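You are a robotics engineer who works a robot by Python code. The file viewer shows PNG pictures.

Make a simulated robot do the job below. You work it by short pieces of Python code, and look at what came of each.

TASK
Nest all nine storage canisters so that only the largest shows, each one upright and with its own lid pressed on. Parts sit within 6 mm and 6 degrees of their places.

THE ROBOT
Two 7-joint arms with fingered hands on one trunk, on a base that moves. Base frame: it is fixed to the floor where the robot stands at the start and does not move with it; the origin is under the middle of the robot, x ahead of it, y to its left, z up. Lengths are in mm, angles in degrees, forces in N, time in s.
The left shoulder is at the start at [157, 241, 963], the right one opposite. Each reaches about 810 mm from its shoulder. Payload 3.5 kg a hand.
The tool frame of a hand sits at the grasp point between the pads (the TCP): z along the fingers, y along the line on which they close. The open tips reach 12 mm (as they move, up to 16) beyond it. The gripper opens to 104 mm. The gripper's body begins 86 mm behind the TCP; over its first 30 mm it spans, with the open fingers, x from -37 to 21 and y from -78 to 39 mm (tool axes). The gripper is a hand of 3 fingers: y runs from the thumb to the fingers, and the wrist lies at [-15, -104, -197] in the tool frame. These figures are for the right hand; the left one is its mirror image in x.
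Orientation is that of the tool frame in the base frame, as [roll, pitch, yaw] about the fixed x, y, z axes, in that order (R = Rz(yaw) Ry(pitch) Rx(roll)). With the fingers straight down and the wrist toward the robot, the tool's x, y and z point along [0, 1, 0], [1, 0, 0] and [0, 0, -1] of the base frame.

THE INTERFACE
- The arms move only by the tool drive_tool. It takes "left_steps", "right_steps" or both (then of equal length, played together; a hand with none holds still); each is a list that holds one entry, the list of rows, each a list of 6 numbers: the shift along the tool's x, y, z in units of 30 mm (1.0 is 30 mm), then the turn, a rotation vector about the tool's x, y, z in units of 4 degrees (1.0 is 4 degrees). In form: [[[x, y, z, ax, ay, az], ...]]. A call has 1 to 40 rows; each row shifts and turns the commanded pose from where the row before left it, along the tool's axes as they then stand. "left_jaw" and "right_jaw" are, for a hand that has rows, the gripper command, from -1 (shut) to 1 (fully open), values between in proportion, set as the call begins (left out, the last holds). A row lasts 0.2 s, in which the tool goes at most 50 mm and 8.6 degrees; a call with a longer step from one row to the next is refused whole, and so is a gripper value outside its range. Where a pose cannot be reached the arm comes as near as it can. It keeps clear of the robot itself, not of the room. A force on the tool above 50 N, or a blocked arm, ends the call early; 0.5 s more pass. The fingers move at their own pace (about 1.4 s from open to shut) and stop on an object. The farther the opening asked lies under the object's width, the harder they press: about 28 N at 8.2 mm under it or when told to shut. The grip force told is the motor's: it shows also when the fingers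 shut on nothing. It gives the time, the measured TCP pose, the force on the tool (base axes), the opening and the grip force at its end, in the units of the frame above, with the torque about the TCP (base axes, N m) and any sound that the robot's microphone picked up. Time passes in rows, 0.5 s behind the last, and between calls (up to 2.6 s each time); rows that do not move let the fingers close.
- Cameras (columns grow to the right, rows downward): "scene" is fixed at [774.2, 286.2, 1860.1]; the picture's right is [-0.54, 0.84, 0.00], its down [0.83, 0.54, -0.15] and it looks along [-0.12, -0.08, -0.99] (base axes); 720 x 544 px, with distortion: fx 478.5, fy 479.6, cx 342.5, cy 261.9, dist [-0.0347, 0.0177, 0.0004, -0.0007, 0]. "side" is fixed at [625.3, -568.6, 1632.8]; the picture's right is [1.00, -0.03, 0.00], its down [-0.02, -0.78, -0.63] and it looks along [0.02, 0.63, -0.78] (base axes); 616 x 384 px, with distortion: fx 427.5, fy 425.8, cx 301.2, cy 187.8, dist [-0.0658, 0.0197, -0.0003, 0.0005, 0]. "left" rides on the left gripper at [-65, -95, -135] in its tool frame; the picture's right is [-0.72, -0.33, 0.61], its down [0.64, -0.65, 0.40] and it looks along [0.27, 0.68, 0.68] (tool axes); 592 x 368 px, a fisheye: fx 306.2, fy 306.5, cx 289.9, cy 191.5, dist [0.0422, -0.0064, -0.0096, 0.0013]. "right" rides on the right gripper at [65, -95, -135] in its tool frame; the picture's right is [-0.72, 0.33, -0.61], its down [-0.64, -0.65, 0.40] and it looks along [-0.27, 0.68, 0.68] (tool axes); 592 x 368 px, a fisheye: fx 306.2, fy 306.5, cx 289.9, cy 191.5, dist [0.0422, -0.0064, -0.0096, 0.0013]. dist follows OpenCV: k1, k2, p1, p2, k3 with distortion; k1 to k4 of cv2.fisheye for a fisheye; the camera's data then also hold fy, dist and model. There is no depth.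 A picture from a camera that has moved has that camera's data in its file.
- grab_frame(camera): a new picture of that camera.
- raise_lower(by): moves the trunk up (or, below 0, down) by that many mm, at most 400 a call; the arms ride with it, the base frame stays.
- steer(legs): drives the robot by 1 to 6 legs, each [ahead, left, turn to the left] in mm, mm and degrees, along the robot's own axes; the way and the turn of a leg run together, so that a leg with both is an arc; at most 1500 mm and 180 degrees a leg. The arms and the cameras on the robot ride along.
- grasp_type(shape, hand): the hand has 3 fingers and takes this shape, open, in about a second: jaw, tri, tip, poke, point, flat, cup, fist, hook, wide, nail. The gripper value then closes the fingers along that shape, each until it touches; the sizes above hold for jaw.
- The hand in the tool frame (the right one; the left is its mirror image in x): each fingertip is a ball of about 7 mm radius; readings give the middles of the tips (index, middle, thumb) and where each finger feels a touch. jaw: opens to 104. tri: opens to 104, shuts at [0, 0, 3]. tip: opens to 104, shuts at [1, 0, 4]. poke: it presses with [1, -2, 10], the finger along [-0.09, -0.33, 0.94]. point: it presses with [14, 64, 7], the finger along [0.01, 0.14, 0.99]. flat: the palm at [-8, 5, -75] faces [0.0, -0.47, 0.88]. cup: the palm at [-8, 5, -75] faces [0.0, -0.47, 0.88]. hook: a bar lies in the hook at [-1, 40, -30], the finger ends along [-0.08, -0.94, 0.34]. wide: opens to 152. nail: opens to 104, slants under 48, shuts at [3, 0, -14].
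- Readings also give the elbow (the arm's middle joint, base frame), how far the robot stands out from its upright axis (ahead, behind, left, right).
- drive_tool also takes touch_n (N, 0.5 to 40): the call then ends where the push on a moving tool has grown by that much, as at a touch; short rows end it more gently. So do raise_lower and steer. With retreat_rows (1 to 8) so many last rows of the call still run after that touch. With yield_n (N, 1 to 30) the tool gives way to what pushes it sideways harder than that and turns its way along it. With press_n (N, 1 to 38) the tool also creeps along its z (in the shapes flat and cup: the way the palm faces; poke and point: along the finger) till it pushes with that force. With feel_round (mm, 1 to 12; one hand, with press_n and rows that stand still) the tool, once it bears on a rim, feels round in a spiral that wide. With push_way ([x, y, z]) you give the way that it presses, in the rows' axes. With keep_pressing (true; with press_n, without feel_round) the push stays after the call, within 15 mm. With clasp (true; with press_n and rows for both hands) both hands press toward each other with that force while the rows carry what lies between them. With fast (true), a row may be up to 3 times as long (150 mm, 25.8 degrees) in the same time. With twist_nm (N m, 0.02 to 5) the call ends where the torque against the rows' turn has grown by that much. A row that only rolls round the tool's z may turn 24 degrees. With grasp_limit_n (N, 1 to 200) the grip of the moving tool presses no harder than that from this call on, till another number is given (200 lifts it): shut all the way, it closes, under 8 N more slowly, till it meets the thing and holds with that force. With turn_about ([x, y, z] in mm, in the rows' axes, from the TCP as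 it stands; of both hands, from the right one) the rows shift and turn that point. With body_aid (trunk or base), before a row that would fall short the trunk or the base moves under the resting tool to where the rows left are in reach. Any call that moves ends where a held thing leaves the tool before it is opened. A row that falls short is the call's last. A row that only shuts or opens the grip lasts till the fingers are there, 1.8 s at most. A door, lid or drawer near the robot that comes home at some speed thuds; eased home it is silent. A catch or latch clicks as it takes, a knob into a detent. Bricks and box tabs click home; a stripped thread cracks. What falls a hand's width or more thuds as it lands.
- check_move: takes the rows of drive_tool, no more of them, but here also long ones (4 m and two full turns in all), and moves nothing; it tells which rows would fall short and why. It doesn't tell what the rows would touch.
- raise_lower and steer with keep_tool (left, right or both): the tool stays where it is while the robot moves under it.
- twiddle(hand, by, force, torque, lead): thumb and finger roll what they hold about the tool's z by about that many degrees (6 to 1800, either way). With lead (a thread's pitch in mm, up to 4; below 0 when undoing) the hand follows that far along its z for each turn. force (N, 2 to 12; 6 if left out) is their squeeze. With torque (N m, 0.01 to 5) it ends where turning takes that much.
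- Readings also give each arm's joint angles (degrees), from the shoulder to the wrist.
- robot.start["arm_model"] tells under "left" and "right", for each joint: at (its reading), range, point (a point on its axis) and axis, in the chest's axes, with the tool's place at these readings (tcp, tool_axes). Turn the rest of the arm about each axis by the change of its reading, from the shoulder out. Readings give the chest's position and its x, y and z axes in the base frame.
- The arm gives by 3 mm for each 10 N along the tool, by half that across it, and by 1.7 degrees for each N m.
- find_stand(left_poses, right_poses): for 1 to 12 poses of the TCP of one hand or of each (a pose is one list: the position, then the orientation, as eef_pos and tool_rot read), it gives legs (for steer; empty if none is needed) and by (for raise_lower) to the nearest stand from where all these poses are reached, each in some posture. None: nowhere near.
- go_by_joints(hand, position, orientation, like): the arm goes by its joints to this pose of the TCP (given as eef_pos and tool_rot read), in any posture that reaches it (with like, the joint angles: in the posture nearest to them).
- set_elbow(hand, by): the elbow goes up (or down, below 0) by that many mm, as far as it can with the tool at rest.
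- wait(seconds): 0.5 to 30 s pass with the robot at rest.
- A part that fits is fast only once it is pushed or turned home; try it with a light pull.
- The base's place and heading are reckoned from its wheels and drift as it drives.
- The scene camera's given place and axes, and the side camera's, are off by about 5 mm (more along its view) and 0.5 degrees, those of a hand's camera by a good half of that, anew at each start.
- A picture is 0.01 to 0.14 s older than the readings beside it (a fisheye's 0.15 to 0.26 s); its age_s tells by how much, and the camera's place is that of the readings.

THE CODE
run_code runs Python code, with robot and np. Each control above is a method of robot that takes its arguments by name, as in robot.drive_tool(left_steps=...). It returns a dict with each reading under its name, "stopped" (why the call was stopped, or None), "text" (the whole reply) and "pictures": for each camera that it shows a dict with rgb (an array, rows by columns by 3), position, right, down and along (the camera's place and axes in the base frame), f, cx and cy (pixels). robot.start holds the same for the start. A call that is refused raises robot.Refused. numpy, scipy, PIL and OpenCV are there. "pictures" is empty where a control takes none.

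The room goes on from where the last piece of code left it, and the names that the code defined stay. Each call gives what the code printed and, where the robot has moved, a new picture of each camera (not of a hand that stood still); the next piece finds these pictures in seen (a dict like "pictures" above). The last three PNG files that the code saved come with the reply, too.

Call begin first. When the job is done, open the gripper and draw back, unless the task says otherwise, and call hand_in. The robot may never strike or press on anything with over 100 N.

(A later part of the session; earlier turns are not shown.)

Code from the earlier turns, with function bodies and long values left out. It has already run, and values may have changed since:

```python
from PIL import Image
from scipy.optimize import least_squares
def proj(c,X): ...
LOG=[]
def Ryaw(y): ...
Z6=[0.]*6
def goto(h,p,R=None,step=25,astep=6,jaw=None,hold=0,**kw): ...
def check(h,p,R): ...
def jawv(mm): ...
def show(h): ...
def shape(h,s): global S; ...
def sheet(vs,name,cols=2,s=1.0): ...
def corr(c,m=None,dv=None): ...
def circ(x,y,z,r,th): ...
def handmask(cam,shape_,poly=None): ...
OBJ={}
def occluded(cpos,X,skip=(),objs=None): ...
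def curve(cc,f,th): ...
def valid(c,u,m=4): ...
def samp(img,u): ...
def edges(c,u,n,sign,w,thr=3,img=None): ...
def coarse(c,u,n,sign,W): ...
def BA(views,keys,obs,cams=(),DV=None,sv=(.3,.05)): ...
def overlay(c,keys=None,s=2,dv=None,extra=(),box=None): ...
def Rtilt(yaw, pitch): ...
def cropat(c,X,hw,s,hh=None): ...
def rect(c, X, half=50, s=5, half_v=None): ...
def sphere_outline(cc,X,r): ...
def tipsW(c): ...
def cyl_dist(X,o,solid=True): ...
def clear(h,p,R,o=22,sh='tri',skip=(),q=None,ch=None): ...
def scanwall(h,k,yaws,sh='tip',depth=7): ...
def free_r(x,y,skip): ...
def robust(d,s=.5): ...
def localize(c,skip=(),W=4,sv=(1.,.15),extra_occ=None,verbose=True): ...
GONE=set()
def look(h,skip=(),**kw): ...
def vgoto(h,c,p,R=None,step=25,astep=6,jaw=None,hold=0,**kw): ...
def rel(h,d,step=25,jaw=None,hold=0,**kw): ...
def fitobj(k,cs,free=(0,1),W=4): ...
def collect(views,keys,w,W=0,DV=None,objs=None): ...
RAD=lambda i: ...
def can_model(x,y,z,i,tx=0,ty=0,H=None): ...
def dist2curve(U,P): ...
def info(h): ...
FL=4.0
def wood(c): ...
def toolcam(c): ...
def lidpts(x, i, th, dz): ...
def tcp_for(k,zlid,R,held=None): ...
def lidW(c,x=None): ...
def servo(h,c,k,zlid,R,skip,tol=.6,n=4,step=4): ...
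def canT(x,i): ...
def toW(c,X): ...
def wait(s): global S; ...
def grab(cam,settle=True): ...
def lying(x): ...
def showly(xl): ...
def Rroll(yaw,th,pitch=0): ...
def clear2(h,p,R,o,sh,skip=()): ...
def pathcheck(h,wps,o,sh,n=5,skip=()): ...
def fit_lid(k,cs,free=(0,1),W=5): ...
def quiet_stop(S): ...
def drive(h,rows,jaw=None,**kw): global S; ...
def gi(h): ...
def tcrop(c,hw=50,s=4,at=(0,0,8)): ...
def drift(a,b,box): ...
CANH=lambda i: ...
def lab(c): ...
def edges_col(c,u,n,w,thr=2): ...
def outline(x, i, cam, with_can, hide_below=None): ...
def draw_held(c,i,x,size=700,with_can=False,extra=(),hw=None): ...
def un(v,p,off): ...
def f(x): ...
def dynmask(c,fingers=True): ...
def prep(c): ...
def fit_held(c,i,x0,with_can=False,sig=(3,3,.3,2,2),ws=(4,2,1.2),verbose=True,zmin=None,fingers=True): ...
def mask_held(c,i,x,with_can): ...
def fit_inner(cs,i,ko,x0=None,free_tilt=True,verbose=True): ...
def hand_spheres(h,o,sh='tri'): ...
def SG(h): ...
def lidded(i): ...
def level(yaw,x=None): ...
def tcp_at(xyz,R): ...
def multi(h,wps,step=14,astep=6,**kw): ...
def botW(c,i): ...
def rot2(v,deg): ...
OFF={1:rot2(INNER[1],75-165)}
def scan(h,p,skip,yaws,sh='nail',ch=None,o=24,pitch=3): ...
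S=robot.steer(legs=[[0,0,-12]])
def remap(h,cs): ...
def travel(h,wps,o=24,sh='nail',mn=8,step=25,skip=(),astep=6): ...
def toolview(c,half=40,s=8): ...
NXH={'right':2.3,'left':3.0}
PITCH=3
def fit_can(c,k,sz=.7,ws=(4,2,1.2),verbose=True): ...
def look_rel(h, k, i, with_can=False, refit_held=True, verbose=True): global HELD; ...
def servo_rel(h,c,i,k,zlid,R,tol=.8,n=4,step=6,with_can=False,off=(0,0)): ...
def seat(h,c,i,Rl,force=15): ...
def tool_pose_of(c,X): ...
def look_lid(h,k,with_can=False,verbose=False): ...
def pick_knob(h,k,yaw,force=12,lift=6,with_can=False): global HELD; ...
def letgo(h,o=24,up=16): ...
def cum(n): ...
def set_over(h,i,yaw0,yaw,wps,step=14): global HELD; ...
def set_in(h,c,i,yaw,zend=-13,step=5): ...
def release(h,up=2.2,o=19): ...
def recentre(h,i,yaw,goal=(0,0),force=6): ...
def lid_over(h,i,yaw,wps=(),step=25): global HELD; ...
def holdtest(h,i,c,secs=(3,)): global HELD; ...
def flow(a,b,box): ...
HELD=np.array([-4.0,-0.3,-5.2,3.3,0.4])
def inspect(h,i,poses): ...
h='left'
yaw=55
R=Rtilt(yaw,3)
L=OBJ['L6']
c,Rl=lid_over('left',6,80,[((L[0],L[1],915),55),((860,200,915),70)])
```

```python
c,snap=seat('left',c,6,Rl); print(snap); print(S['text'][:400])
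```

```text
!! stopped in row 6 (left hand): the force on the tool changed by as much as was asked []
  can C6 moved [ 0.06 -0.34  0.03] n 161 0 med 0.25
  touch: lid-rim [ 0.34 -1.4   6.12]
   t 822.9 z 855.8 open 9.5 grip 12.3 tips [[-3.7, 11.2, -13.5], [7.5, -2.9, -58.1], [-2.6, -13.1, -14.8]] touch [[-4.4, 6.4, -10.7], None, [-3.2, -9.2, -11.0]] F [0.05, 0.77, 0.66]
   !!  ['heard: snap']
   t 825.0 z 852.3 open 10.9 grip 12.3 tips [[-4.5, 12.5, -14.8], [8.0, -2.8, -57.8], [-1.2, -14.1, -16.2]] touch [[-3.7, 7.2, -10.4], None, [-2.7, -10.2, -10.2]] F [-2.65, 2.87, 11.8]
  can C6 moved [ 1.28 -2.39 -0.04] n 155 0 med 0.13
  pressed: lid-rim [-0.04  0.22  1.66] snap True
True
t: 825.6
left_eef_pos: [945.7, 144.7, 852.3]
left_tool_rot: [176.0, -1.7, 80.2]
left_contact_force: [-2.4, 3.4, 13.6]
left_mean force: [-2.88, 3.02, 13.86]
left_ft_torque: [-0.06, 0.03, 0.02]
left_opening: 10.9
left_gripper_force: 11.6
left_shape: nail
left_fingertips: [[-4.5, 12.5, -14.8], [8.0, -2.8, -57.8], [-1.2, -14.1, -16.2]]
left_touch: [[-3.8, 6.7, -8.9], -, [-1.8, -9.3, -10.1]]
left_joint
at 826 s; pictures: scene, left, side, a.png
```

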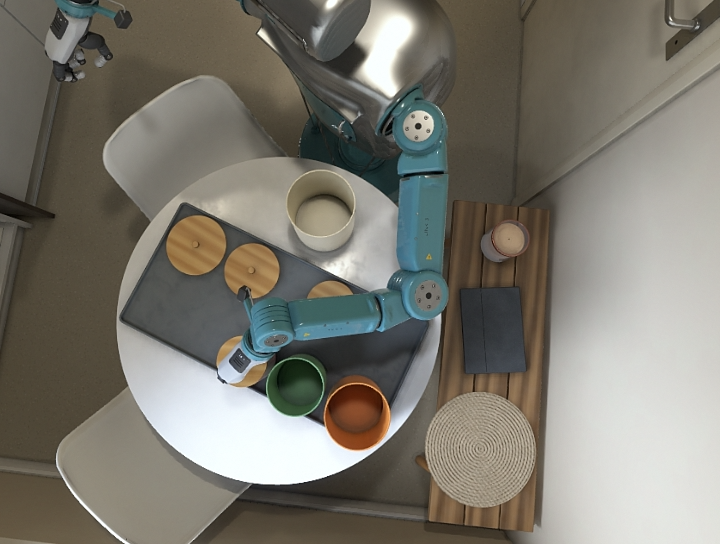

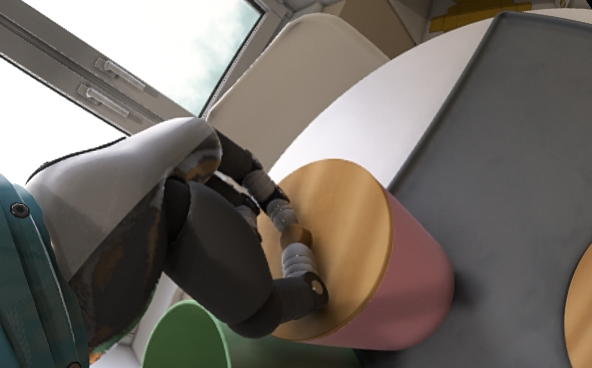

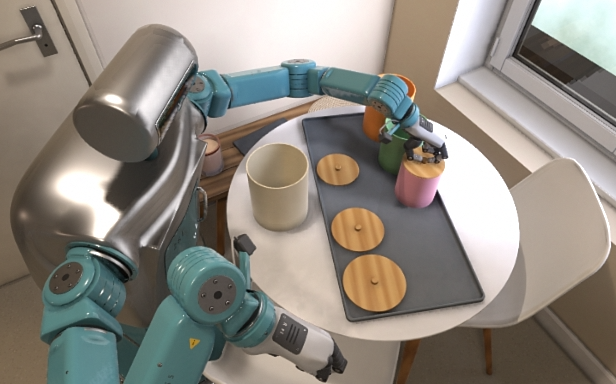

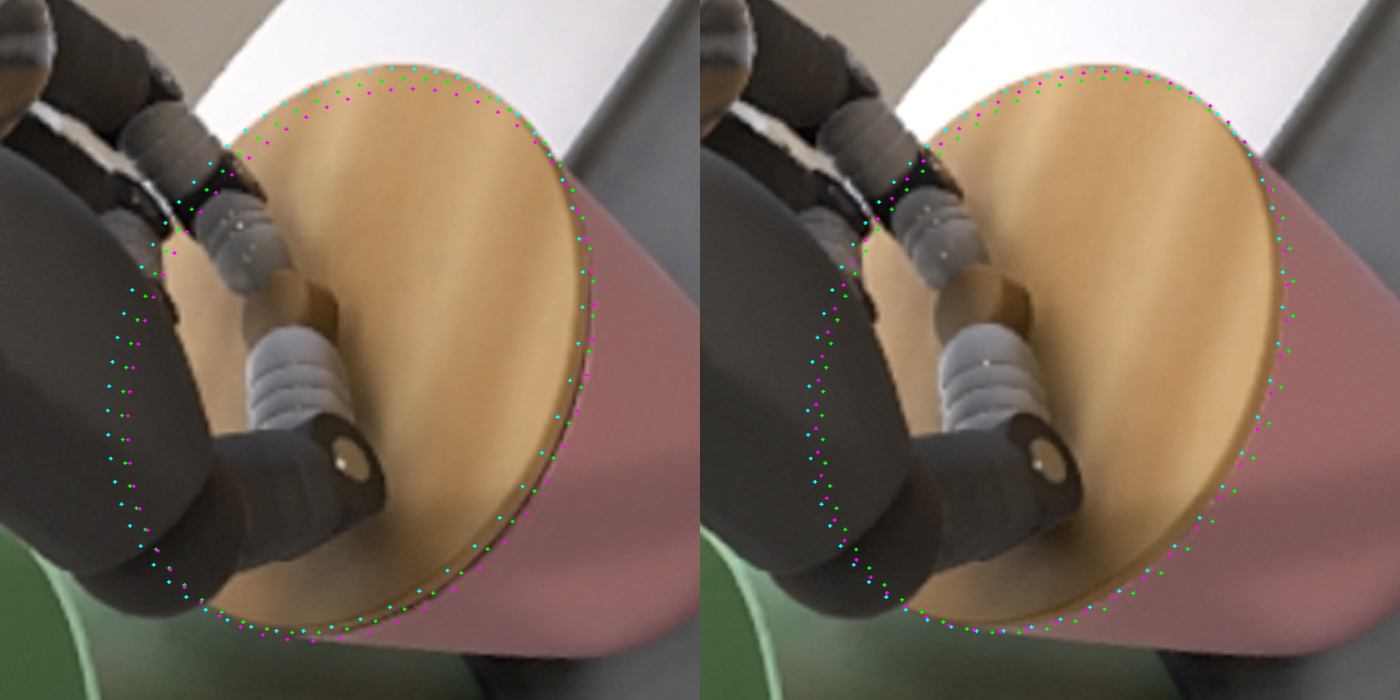

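```python
def pick_knob(h,k,yaw,force=12,lift=6,with_can=False,pn=3,tol=.5):
    global HELD
    i=int(k[1]); nx=NXH[h]; R=Rtilt(yaw,PITCH); lk=lambda:look_lid(h,k,with_can)
    c=lk(); print('  shift',c['shift'].round(2))
    o=OBJ[k]; pg=o[:3]-R@[SG(h)*nx,-.8,-6.2]
    if c['vis'][0][2]>pg[2]+20 or np.linalg.norm((c['vis'][0]-pg)[:2])>3:
        vgoto(h,c,pg+[0,0,14],R,step=10,touch_n=2,jaw=jawv(24)); assert not S['stopped']; c=lk()
    for it in range(5):
        vgoto(h,c,pg+[0,0,3.5],R,step=4,touch_n=2); stp=S['stopped']; c=lk(); e=Ryaw(yaw).T@(c['vis'][0]-pg); print('  pre',e.round(2),'shift',c['shift'].round(2))
        if abs(e[0])<.6 and abs(e[1])<1.3: break
    vgoto(h,c,pg+[0,0,-3],R,step=.8,touch_n=1.5); c=lk(); x0=tool_pose_of(c,o[:3]); print('  touch: lid in tool',x0.round(2),S.get(h+'_touch'))
    assert x0[2]<-3.8,'not down on the lid'
    for it in range(3):
        if abs(x0[0]-SG(h)*nx)>tol:
            drive(h,[[float((x0[0]-SG(h)*nx)/30*.7),0,-.01,0,0,0]]); c=lk(); x0=tool_pose_of(c,o[:3]); print('  shifted: lid in tool',x0.round(2))
    drive(h,[Z6]*3,press_n=pn)
    drive(h,[Z6]*5,jaw=-1,grasp_limit_n=force,press_n=pn); gi(h); c=lk(); x0=tool_pose_of(c,o[:3]); print('  shut: lid in tool',x0.round(2))
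    GONE.add(k)
    rel(h,(0,0,lift),step=1.5); c=look(h,verbose=False); gi(h)
    HELD=fit_held(c,i,x0,with_can); return c
def creep(h,i,fr):
    u=proj(fr[0]['cc'] if 'cc' in fr[0] else fr[0],np.zeros((1,3)))
def holdtest(h,i,c,secs=(3,)):
    global HELD
    fr=[c]; H0=HELD.copy()
    for s_ in secs:
        wait(s_); gi(h); fr.append(grab(h,False)); HELD=fit_held(fr[-1],i,H0,True)
        if h=='left':
            try: print('  flow lid',flow(fr[-2],fr[-1],(305,150,410,240)),'knob',flow(fr[-2],fr[-1],(295,222,322,252)))
            except Exception as e: print('flow?',e)
    sheet([draw_held(v,i,HELD,600,True) for v in (fr[0],fr[-1])],'a.png',2); return fr
h='left'
letgo(h); lidded(6); NXH['left']=2.5
c=pick_knob(h,'L6',86,with_can=True,force=17,pn=4,lift=8)
fr=holdtest(h,6,c,(2,3))
```

```text
unloaded to [0.4, 0.4, 6.4]
  shift [-2.24  1.92 -0.11]
  pre [-0.47  0.35 -1.76] shift [-2.49  1.29 -0.1 ]
   !! stopped in row 3 (left hand): the force on the tool changed by as much as was asked []
  touch: lid in tool [-1.86 -1.16 -4.92  2.98 -0.09] None
  shifted: lid in tool [-1.87 -1.15 -4.92  2.98 -0.09]
  shifted: lid in tool [-2.51 -1.88 -4.37  2.97 -0.11]
   t 839.8 z 853.4 open 10.2 grip 16.8 tips [[-3.5, 10.7, -13.4], [7.2, -3.2, -57.2], [-2.7, -13.5, -14.1]] touch [[-2.0, 7.4, -10.0], None, [-3.2, -8.7, -9.7]] F [-2.23, 1.23, 4.08]
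  shut: lid in tool [-3.06 -0.31 -3.84  3.16 -0.19]
   t 842.3 z 857.6 open 8.9 grip 16.9 tips [[-3.5, 10.7, -13.4], [8.2, -2.8, -57.9], [-2.7, -13.5, -14.1]] touch [[-2.9, 7.1, -10.3], None, [-2.7, -8.7, -10.4]] F [-0.22, -0.36, -4.56]
  held [-2.68 -0.05 -3.96  3.3  -0.13] bottom [ -3.   -7.  117.2] n 230 of 232 med 0.2
   t 844.3 z 857.3 open 8.6 grip 16.6 tips [[-4.2, 11.2, -12.7], [8.3, -1.8, -59.3], [-2.7, -13.5, -14.1]] touch [[-2.8, 5.4, -10.8], None, [-3.1, -9.4, -10.9]] F [-0.03, 0.19, -4.78]
  held [-2.69 -0.07 -4.    3.29 -0.32] bottom [ -3.4  -7.  117.2] n 229 of 232 med 0.17
  flow lid [-0.02 -0.09] knob [ 0.02 -0.01]
   t 847.4 z 857.3 open 8.5 grip 16.7 tips [[-4.2, 11.2, -12.7], [8.3, -1.8, -59.3], [-2.7, -13.5, -14.1]] touch [[-3.0, 6.1, -9.9], None, [-2.9, -9.4, -11.5]] F [-0.15, 0.06, -4.56]
  held [-2.99 -0.14 -3.95  3.09 -0.6 ] bottom [ -4.3  -6.7 117.2] n 229 of 232 med 0.2
  flow lid [ 0.51 -0.4 ] knob [0.29 0.12]
at 847 s; pictures: scene, left, side, a.png
```

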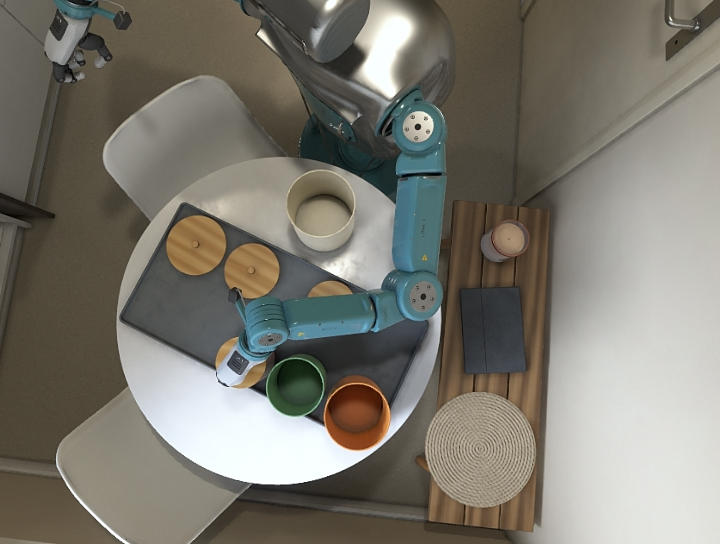

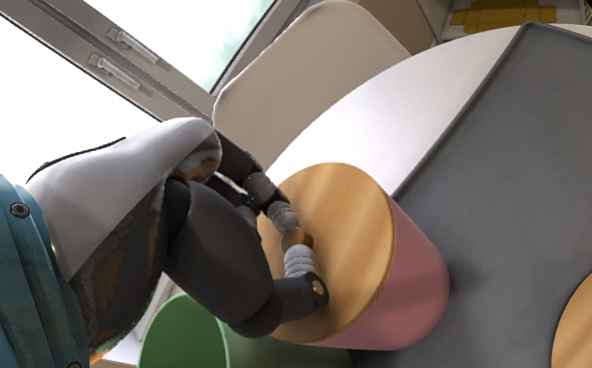

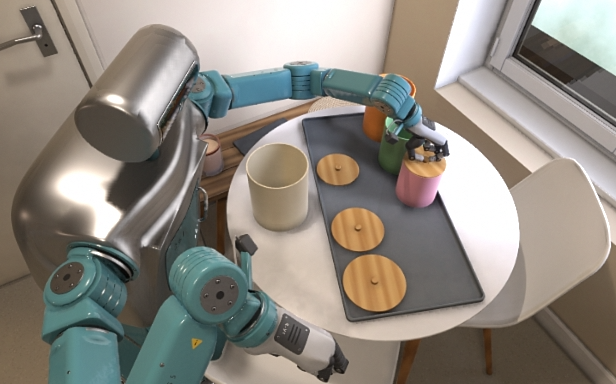

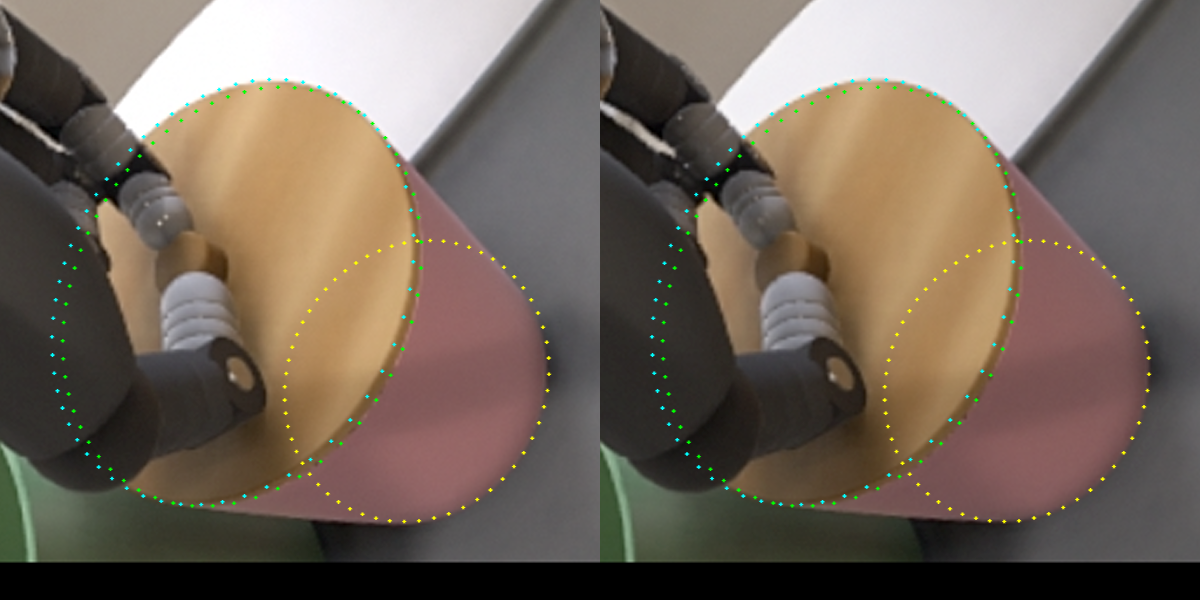

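```python
o=OBJ['C7']; p=OBJ['L6']; H=FL+CANH(6)
c=set_over('left',6,86,86,[((p[0]+3,p[1]-4,o[2]+10+H),86)])
```

```text
[((68.3, 'C7', 0), 0), ((99.9, 'C9', 0), 0)] ['every row is in reach']
   t 852.2 z 998.9 open 8.5 grip 16.8 tips [[-4.2, 11.2, -12.7], [8.3, -1.8, -59.3], [-2.7, -13.5, -14.1]] touch [[-2.9, 5.4, -9.2], None, [-2.0, -9.3, -10.2]] F [0.3, -0.2, -4.9]
  held [-2.96 -0.21 -3.86  2.96  0.17] bottom [ -2.6  -6.5 117.3] n 229 of 232 med 0.1
  can C7 moved [ 0.12 -2.21  0.01] n 214 35 med 0.14
  top [ -0.4   1.5 131. ] bottom [0.2 2.8 9.6]
at 853 s; pictures: scene, left, side, a.png
```

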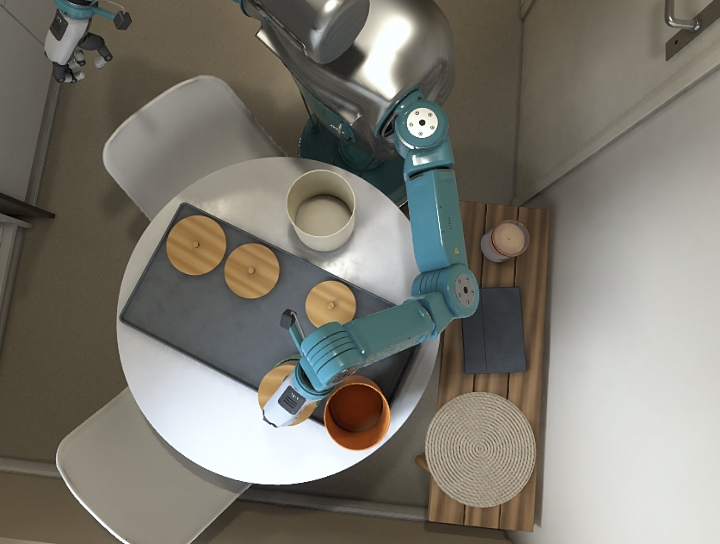

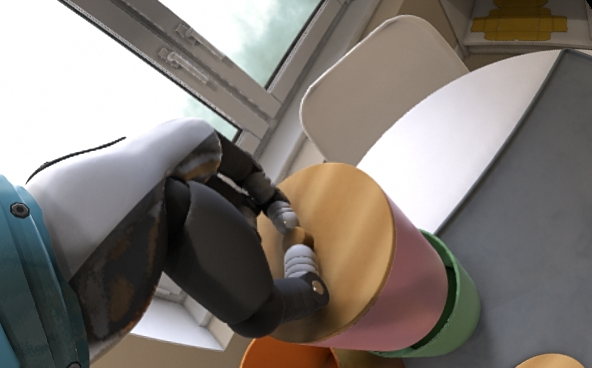

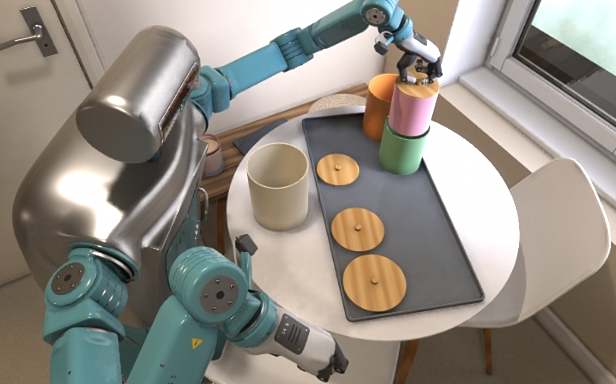

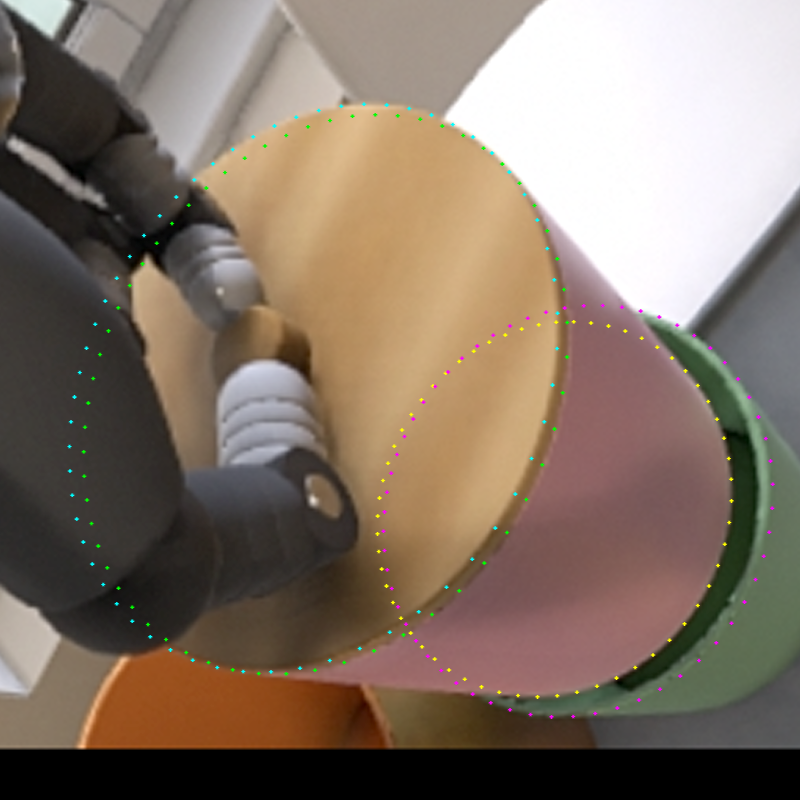

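```python
c=set_in('left',c,6,86,zend=-14)
print(S['text'][:520])
```

```text
aim offset [0.4 0.3]
  held [-3.02 -0.16 -3.8   2.99 -0.5 ] bottom [ -4.1  -6.5 117.4] n 229 of 232 med 0.1
  can C7 moved [-0.24 -0.71  0.02] n 214 30 med 0.17
  bottom [ 0.  -2.2  5.2]
  top [1.2 0.7 3.5]
   !! stopped in row 18 (left hand): the force on the tool changed by as much as was asked []
   t 865.9 z 857.2 open 8.5 grip 17.5 tips [[-4.2, 11.2, -12.7], [8.3, -1.8, -59.3], [-3.1, -14.3, -15.5]] touch [[-3.9, 5.8, -10.1], None, [-3.0, -9.0, -9.7]] F [0.2, 0.8, -4.6]
  top [ 0.8  0.4 -9.7]
t: 866.4
left_eef_pos: [925.8, 264.3, 857.3]
left_tool_rot: [177.1, 0.2, 86.3]
left_contact_force: [-0.1, -0.4, -4.2]
left_mean force: [-0.28, 0.18, -4.58]
left_ft_torque: [0.04, -0.01, 0.0]
left_opening: 8.5
left_gripper_force: 17.2
left_shape: nail
left_fingertips: [[-4.2, 11.2, -12.7], [8.3, -1.8, -59.3], [-3.1, -14.3, -15.5]]
left_touch: [[-3.2, 5.8, -9.8], -, [-3.0, -8.7, -10.2]]
left_joint angles: [80.5, 63.1, -45.8, 95.7, 57.6, -75.7, 32.8]
left_elbow: [585.7, 429.0, 962.7]
right_eef_pos: [631.7, -384.2, 102
at 866 s; pictures: scene, left, side
```

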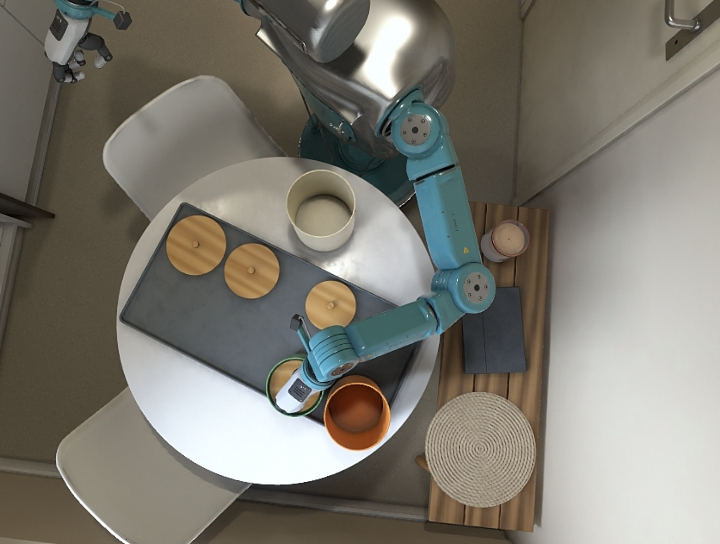

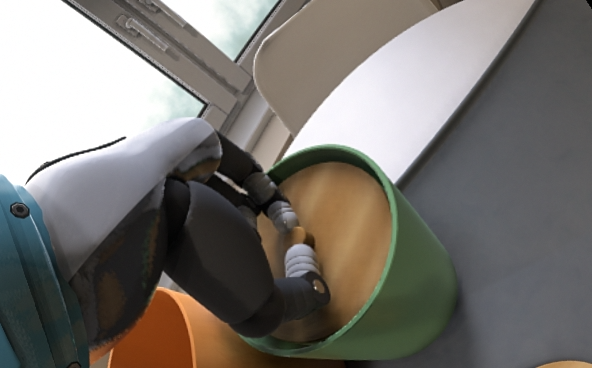

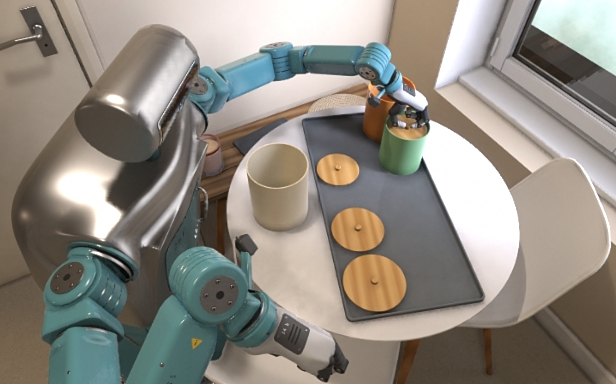

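```python
def settle(h,W,mx=5):
    tot=0
    while tot<mx:
        rel(h,(0,0,-1.5),step=.8); tot+=1.5; F=S[h+'_contact_force']; print('  down',tot,'F',F,'z',S[h+'_eef_pos'][2])
        if F[2]>-.35*W: break
settle('left',4.7)
release('left',up=0); cs=inspect('left',6,[((905,315,965),70),((895,315,965),45)])
```

```text
down 1.5 F [-0.4, -0.4, -2.0] z 857.1
  down 3.0 F [-0.4, 0.5, 1.7] z 856.9
   t 870.2 z 856.9 open 19.7 grip 0.1 tips [[-2.1, 17.1, -13.3], [9.5, -4.0, -48.0], [-2.3, -17.2, -14.8]] touch None F [-0.29, -0.08, -0.11]
[((52.7, 'C7', 0), 0)] ['every row is in reach']
  loc ['C8', 'L7', 'L8', 'L9'] med 0.12 dv [ 0.62  1.25 -0.36  0.01 -0.12 -0.07] tcp [904.7 314.3 966. ] [179.7  -0.2  69.6] read [906.4 313.6 965.7]
[((83.4, 'C8', 0), 0)] ['every row is in reach']
  loc ['C8', 'L7', 'L8', 'L9'] med 0.11 dv [-0.27  1.45 -0.55 -0.04 -0.03 -0.02] tcp [894.3 317.5 965.4] [180.    0.5  45.2] read [894.7 316.1 965. ]
  fit C7 [923.33 261.66 872.25  56.62  58.96] was [923.12 262.08 872.25] n 170 med 0.22
  fit C7 [923.33 261.66 872.25  56.62  58.96] was [923.33 261.66 872.25] n 170 med 0.22
  inner 6 offset [ -0.07  -1.26 -11.26] tilt [0.1 0.8] n 204 med 0.13
  cumulative {7: [0.0, 0.0], 6: [-0.1, -1.3], 5: [-2.0, -1.9], 4: [-0.0, -3.6], 3: [-2.3, -2.6], 2: [-1.3, 0.3], 1: [1.2, -1.7]}
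at 876 s; pictures: scene, left, side, inner.png
```

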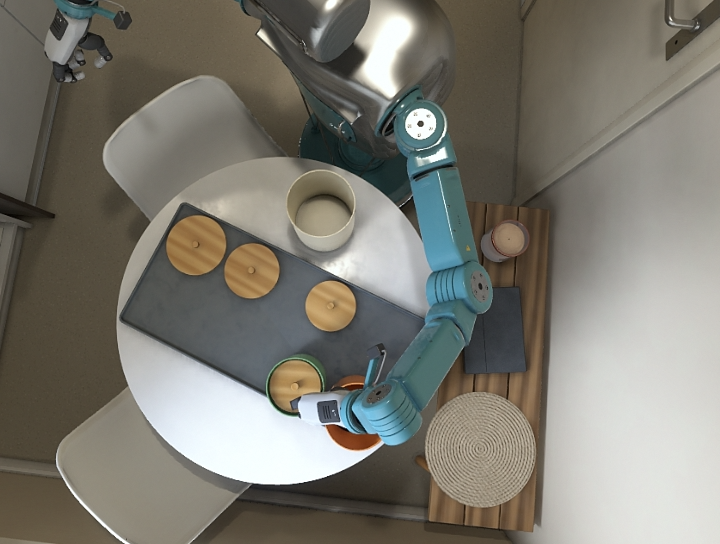

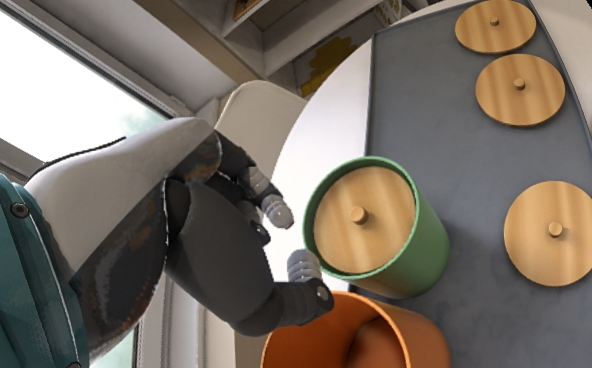

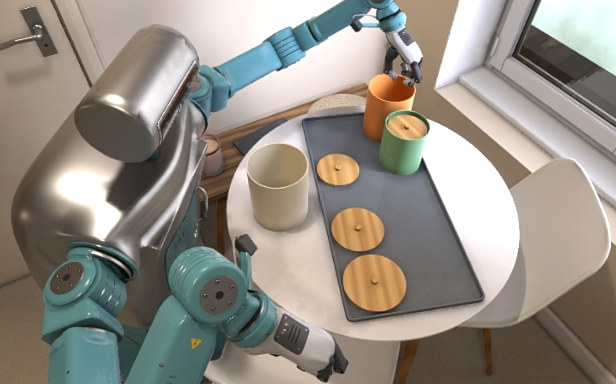

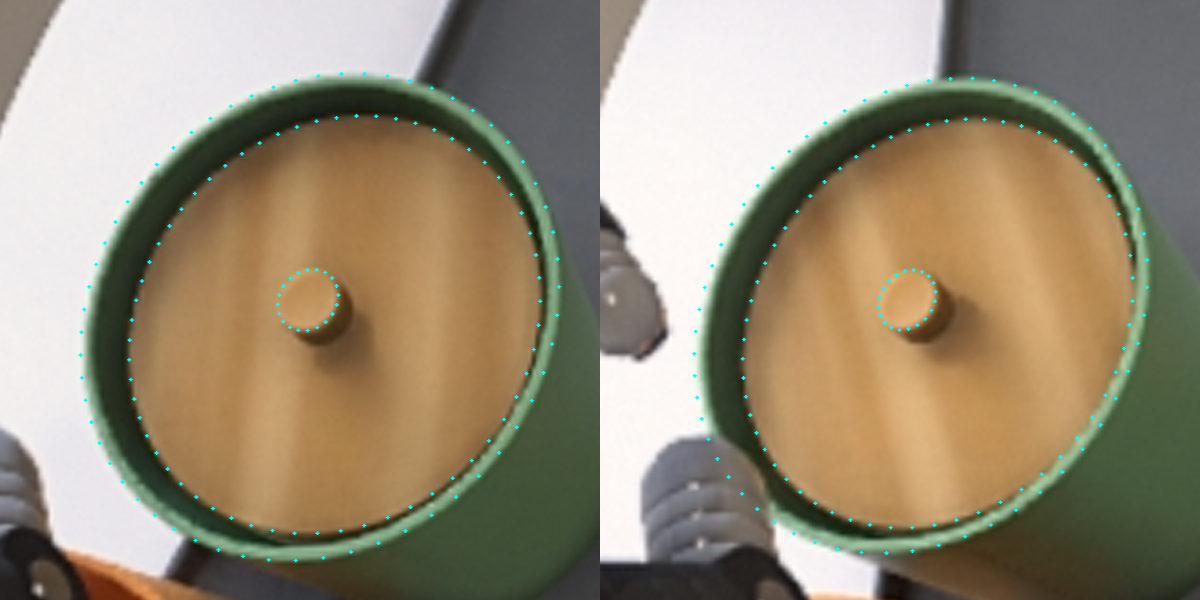

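```python
h='left'; yaw=34; R=Rtilt(yaw,3); L=OBJ['L7']; print(L, GONE)
travel(h,[((800,260,960),40),((L[0],L[1],910),R),((L[0],L[1],830),R)])
c=look(h); vgoto(h,c,L[:3]+[0,0,45],R,step=8,touch_n=2); print(S['stopped'])
c=look(h)
NXH['left']=2.5
c=pick_knob(h,'L7',yaw,tol=.8)
Image.fromarray(draw_held(c,7,HELD,700,False)).save('a.png')
```

```text
[743.2619504  225.16668718 743.95372977  58.72940747] {'L1', 'C3', 'C5', 'C6', 'L3', 'C4', 'C2', 'C1', 'L2', 'L5', 'L6', 'L4'}
[((86.1, 'C8', 0), 0), ((105.4, 'C7', 0), 0), ((99.9, 'C7', 0), 0)] ['every row is in reach']
  loc ['L7', 'L8', 'L9'] med 0.09 dv [ 0.12  0.21 -1.37 -0.07  0.01  0.05] tcp [741.7 226.1 829.2] [176.7   0.1  34.2] read [743.2 224.4 829. ]
None
  loc ['L8', 'L9'] med 0.18 dv [-0.01  0.33 -0.88 -0.12  0.13  0.04] tcp [744.9 226.  789.1] [177.   -0.   33.9] read [745.7 225.5 788. ]
  shift [-0.57 -0.24 -0.01]
  pre [ 0.89  2.26 -3.07] shift [ 0.22 -0.76  0.04]
  pre [-1.52 -0.37 -2.95] shift [ 0.02 -0.31  0.01]
  pre [ 1.76 -1.02 -4.43] shift [ 0.76  0.46 -0.  ]
  pre [-0.82  1.2  -3.69] shift [ 1.04 -1.07  0.08]
  pre [ 0.18 -1.46 -3.71] shift [-0.14  0.05 -0.01]
   !! stopped in row 7 (left hand): the force on the tool changed by as much as was asked []
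  touch: lid in tool [-3.88 -0.24 -5.83  3.21  0.21] [[-6.2, 15.8, -5.9], None, None]
  shifted: lid in tool [-1.12 -0.3  -5.32  3.15  0.32]
  shifted: lid in tool [-2.52 -1.82 -5.62  3.18  0.33]
   t 899.4 z 737.2 open 0.2 grip 12.5 tips [[-3.9, 3.0, -14.0], [9.0, -3.5, -54.4], [-1.7, -6.9, -16.6]] touch None F [0.26, -0.45, 2.57]
  shut: lid in tool [-1.05 -0.73 -6.8   3.17  0.3 ]
   t 901.5 z 741.0 open 0.2 grip 11.9 tips [[-3.9, 3.0, -14.0], [8.5, -2.4, -59.2], [-2.3, -8.1, -15.0]] touch None F [0.13, -0.17, -0.31]
  held [-1.35 -1.03 -6.79  3.35  0.28] bottom  n 4 of 82 med 0.43
at 902 s; pictures: scene, left, side, a.png
```

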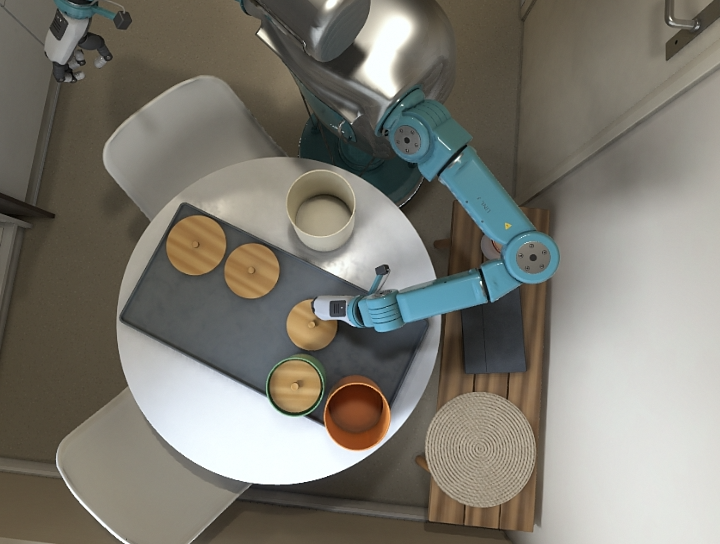

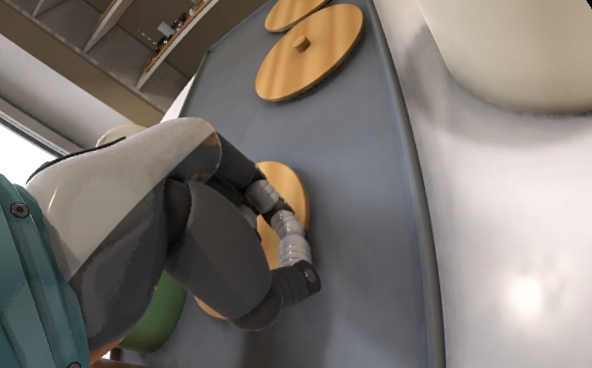

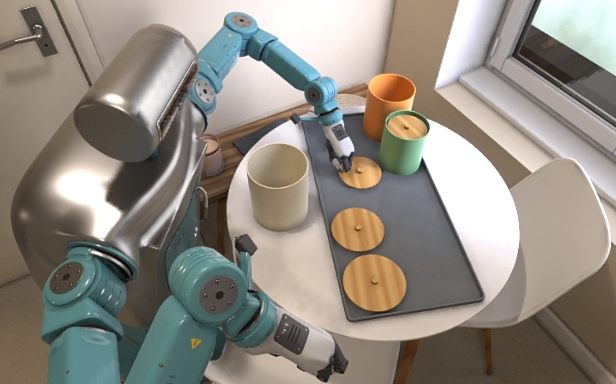

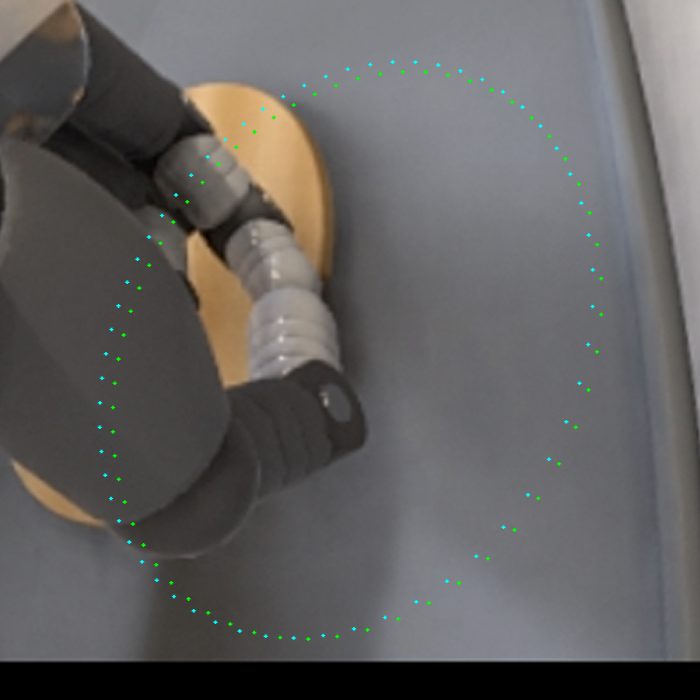

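```python
rel(h,(0,0,8),step=2); rel(h,(0,0,70),step=10); drive(h,[Z6]*3,jaw=jawv(24)); print(S['text'])
```

```text
t: 905.9
left_eef_pos: [745.5, 226.7, 819.6]
left_tool_rot: [176.9, 0.3, 33.9]
left_contact_force: [0.4, 0.8, 0.4]
left_mean force: [-0.06, -0.08, -0.05]
left_ft_torque: [-0.02, 0.02, -0.01]
left_opening: 24.0
left_gripper_force: 0.1
left_shape: nail
left_fingertips: [[-1.8, 19.2, -13.0], [8.8, -3.1, -46.7], [-1.6, -19.9, -14.6]]
left_joint angles: [57.9, 93.1, -42.4, 122.0, 103.4, -48.0, -19.8]
left_elbow: [469.0, 495.2, 1027.5]
right_eef_pos: [631.3, -384.4, 1022.3]
right_tool_rot: [-179.9, 0.0, 68.1]
right_contact_force: [0.0, -0.1, 0.4]
right_mean force: [0.05, -0.05, 0.16]
right_ft_torque: [-0.04, -0.03, 0.01]
right_opening: 23.7
right_gripper_force: 0.1
right_shape: nail
right_fingertips: [[2.1, 18.7, -13.8], [-7.7, -3.9, -47.1], [3.0, -20.3, -14.9]]
right_joint angles: [121.6, 62.3, -59.4, 124.1, 83.0, -109.1, 65.7]
right_elbow: [392.0, -551.9, 1068.3]
left joints allow a turn about the tool's z of: [180.0, -160.0]
trunk travel left (down, up): [-118.0, 636.0]
robot x, y, heading: [210.1, -8.0, -11.6]
stands out: [550.0, 240.0, 607.0, 568.0]
chest position: [322.2, -30.6, 1024.3]
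chest axes: [[0.9291, -0.1911, -0.3167], [0.2014, 0.9795, 0.0], [0.3103, -0.0638, 0.9485]]
at 906 s; pictures: scene, left, side
```

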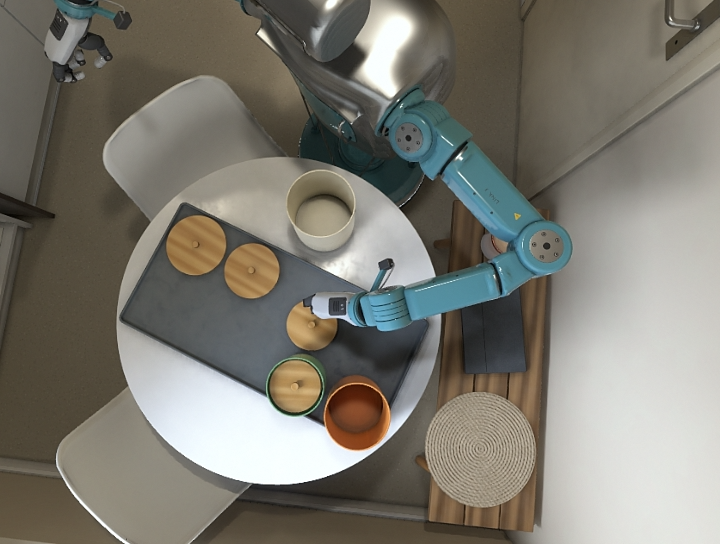

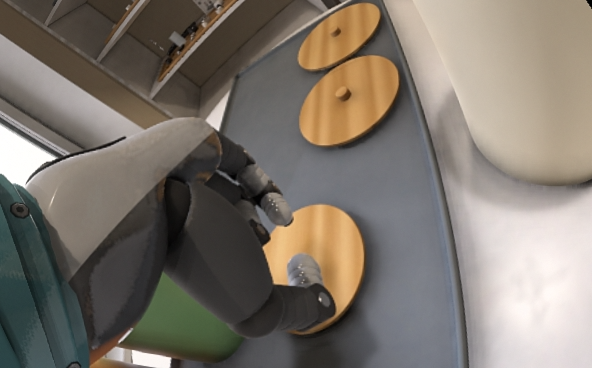

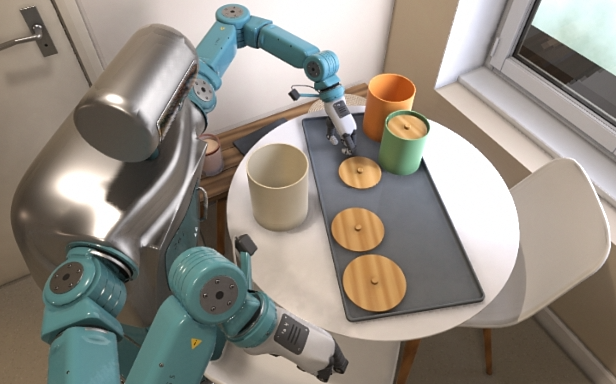

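```python
for l in LOG:
    if l['t']>874: print(l['t'],l['left_eef_pos'],l['left_tool_rot'],'F',l['left_contact_force'],l['left_joint angles'],l.get('left_touch'),l['left_opening'],l['chest position'][2],(l['stopped'] or '')[:30])
print([k for k in seen])
```

```text
875.4 [894.8, 316.1, 965.1] [179.8, 0.4, 45.1] F [0.4, 0.1, -0.8] [96.2, 60.6, -36.4, 70.2, 86.3, -94.9, -27.0] None 19.8 1023.1 
877.4 [800.0, 258.5, 959.3] [-179.9, -0.3, 40.2] F [0.2, 0.4, -0.1] [84.0, 74.8, -32.8, 102.7, 98.6, -87.8, -11.0] None 19.8 1024.3 
878.7 [742.8, 225.5, 912.3] [176.8, 0.1, 34.0] F [0.1, 0.1, -0.2] [69.7, 90.4, -33.9, 120.4, 108.4, -65.6, -13.7] None 19.8 1024.2 
879.9 [743.2, 224.4, 828.6] [176.8, 0.1, 34.0] F [-0.3, 0.1, -0.8] [60.4, 93.7, -43.4, 122.9, 103.6, -48.8, -18.6] None 19.8 1024.3 
882.5 [745.6, 225.6, 787.9] [177.1, -0.2, 33.8] F [-0.2, -1.0, -0.2] [56.6, 92.0, -46.9, 121.8, 99.5, -43.5, -20.2] None 19.8 1024.3 
885.4 [746.1, 225.5, 750.9] [177.1, -0.1, 33.8] F [-1.0, 0.3, 0.4] [53.0, 89.8, -49.8, 120.1, 95.7, -38.6, -21.2] None 23.6 1024.3 
887.0 [748.1, 224.9, 739.7] [177.1, -0.1, 33.8] F [0.0, -0.9, 0.3] [52.2, 88.8, -50.5, 119.2, 94.7, -37.7, -21.5] None 23.6 1024.3 
888.0 [745.1, 225.4, 739.4] [177.7, -0.2, 34.2] F [-0.3, -0.8, 0.4] [52.0, 89.4, -50.5, 120.1, 93.6, -37.6, -20.0] None 23.6 1024.3 
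889.0 [746.5, 226.9, 742.7] [177.2, 0.4, 33.9] F [-0.1, 0.2, 0.1] [52.1, 89.3, -50.4, 119.0, 96.3, -37.6, -22.6] None 23.6 1024.3 
890.1 [745.5, 223.8, 741.1] [177.1, -0.1, 33.8] F [0.1, -0.8, 0.0] [51.9, 89.3, -50.5, 119.8, 94.6, -37.2, -21.3] None 23.6 1024.3 
891.2 [745.9, 228.1, 740.2] [177.1, -0.2, 34.3] F [-0.4, -0.4, 0.5] [51.8, 89.6, -50.6, 119.8, 94.5, -36.9, -20.9] None 23.6 1024.3 
893.6 [746.6, 225.9, 737.7] [176.9, -0.2, 34.3] F [0.0, -0.1, 1.1] [51.5, 89.4, -50.8, 119.5, 94.2, -36.4, -21.0] [[-6.4, 14.8, -7.3], None, None] 23.6 1024.3 stopped in row 7 (left hand): 
894.6 [745.8, 225.3, 737.3] [177.0, 0.3, 33.8] F [0.7, -0.4, 1.2] [51.6, 89.3, -50.7, 119.2, 95.7, -36.8, -22.5] [[-6.3, 15.5, -5.8], None, None] 23.8 1024.3 
895.6 [746.3, 225.7, 737.5] [177.1, 0.5, 33.8] F [0.1, -0.1, 0.1] [51.6, 89.2, -50.6, 119.0, 95.9, -36.9, -22.7] [[-5.7, 15.7, -5.8], None, None] 23.8 1024.3 
896.9 [748.0, 225.7, 737.6] [176.9, 0.4, 33.8] F [0.5, -0.2, 3.2] [51.5, 89.0, -50.7, 118.8, 95.8, -36.7, -22.7] [[-5.3, 14.9, -6.7], None, None] 24.8 1024.3 
899.4 [747.6, 225.7, 737.2] [176.9, 0.3, 33.9] F [-0.5, -0.5, 1.8] [51.5, 89.0, -50.7, 118.9, 95.6, -36.9, -22.6] None 0.2 1024.3 
901.0 [746.0, 225.6, 741.0] [176.9, 0.3, 33.9] F [-0.1, 0.0, 0.4] [51.8, 89.4, -50.2, 119.2, 96.1, -37.4, -22.4] None 0.2 1024.3 
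902.8 [747.2, 226.2, 751.0] [176.9, 0.3, 33.9] F [0.7, -0.3, -0.8] [52.4, 89.9, -49.5, 119.6, 97.0, -38.4, -22.4] None 0.2 1024.3 
904.5 [745.3, 226.6, 819.9] [176.9, 0.3, 33.9] F [0.4, -0.9, -0.4] [57.9, 93.2, -42.3, 122.1, 103.4, -48.0, -19.7] None 0.2 1024.3 
905.9 [745.5, 226.7, 819.6] [176.9, 0.3, 33.9] F [0.4, 0.8, 0.4] [57.9, 93.1, -42.4, 122.0, 103.4, -48.0, -19.8] None 24.0 1024.3 
['scene', 'right', 'left', 'side']
at 906 s; pictures: none, as the robot has not moved
```

```python
GONE.discard('L7')
sc=grab('scene',False)
def hitz(c,u,z):
    # intersect pixel ray with plane z by search
    s=least_squares(lambda p:proj(c,np.array([[p[0],p[1],z]]))[0]-u,[780,200]); return s.x
a=hitz(sc,np.array([331,305.5]),744); b=hitz(sc,np.array([312.5,324.5]),744); print(a,b,b-a)
OBJ['L7'][:2]+=b-a
c=look(h,('L7',)); 
OBJ['L7']=fitobj('L7',[c],W=8); OBJ['L7']=fitobj('L7',[c],W=3)
print({k:OBJ[k].round(1).tolist() for k in OBJ if k not in GONE})
```

```text
[734.79953676 228.77857593] [794.75245278 216.79602227] [ 59.95291602 -11.98255365]
  loc ['L8', 'L9'] med 0.11 dv [ 0.1  -0.39 -0.48 -0.13  0.05  0.03] tcp [743.9 227.3 820.6] [176.9   0.4  33.9] read [745.5 226.7 819.6]
  fit L7 [803.73 212.49 743.95  58.73] was [803.21 213.18 743.95] n 26 med 0.07
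  fit L7 [803.73 212.49 743.95  58.73] was [803.73 212.49 743.95] n 26 med 0.07
{'C7': [923.3, 261.7, 872.2, 56.6, 59.0], 'L7': [803.7, 212.5, 744.0, 58.7], 'C8': [900.4, 396.1, 889.4, 62.7, 65.2], 'L8': [776.4, 24.1, 744.4, 65.2], 'C9': [584.2, 100.3, 903.0, 69.5, 71.8], 'L9': [798.8, -122.1, 744.6, 71.7]}
at 906 s; pictures: scene, side
```

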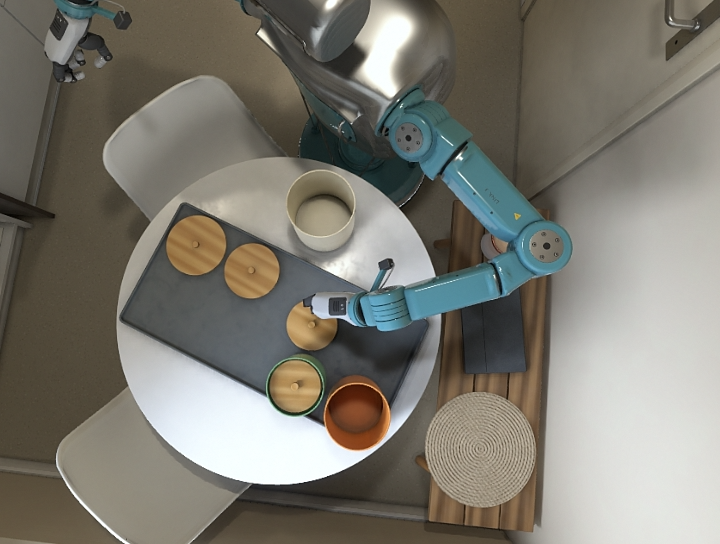

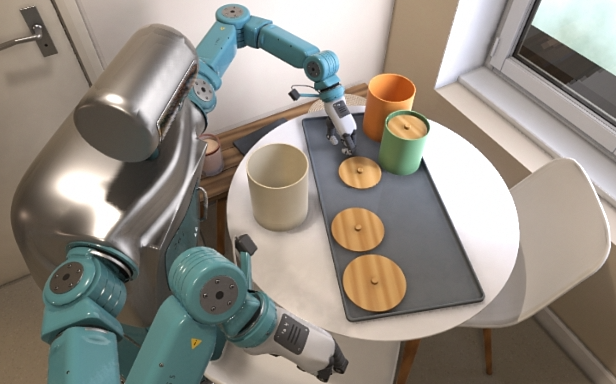

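```python
def look_lid(h,k,with_can=False,verbose=False):
    c=look(h,(k,),verbose=False); xp=tool_pose_of(c,OBJ[k][:3]); x=fit_held(c,int(k[1]),xp,with_can,sig=(3,3,.1,.02,.02),ws=(3,1.5),verbose=verbose)
    assert len(c['held_e'])>=35,'lid not seen where expected: %d'%len(c['held_e'])
    d=c['vis'][1]@(xp-x)[:3]; c['shift']=d; c['vis']=(c['vis'][0]+d,c['vis'][1]); c['cc']=dict(c['cc'],position=c['cc']['position']+d); return c
L=OBJ['L7']
r=scan('left',np.array([L[0],L[1],738]),('L7',),range(-10,110,6),sh='nail',o=24); print(r)
```

```text
-10:-12C7 -4:-6C8 2:-0C8 8:7C8 14:16C8 20:26C8 26:34C7 32:33C7 38:32C7 44:32C7 50:31C7 56:31C7 62:30C7 68:30C7 74:27C9 80:21C9 86:18C9 92:19C9 98:18C7 104:15C7
at 906 s; pictures: none, as the robot has not moved
```

```python
h='left'; yaw=38; R=Rtilt(yaw,3); L=OBJ['L7']
travel(h,[((L[0],L[1],825),R)])
c=look(h,('L7',)); OBJ['L7']=fitobj('L7',[c],W=4); L=OBJ['L7']
vgoto(h,c,L[:3]+[0,0,45],R,step=8,touch_n=2); print(S['stopped'])
c=look(h)
Image.fromarray(overlay(c,[k for k in OBJ if k not in GONE],dv=c['dv'])).save('a.png')
```

```text
[((48.0, 'C7', 0), 0)] ['every row is in reach']
  loc ['L8', 'L9'] med 0.17 dv [ 0.64 -0.16 -1.45 -0.17 -0.04  0.05] tcp [804.  212.8 823.9] [176.9  -0.1  38.2] read [805.9 211.6 823.1]
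  fit L7 [803.92 212.29 743.95  58.73] was [803.73 212.49 743.95] n 47 med 0.11
None
  loc ['L7', 'L8', 'L9'] med 0.2 dv [ 0.84  0.36 -2.22 -0.02  0.09  0.04] tcp [803.2 212.5 789.3] [177.   -0.   37.7] read [803.8 212.2 787.8]
at 910 s; pictures: scene, left, side, a.png
```

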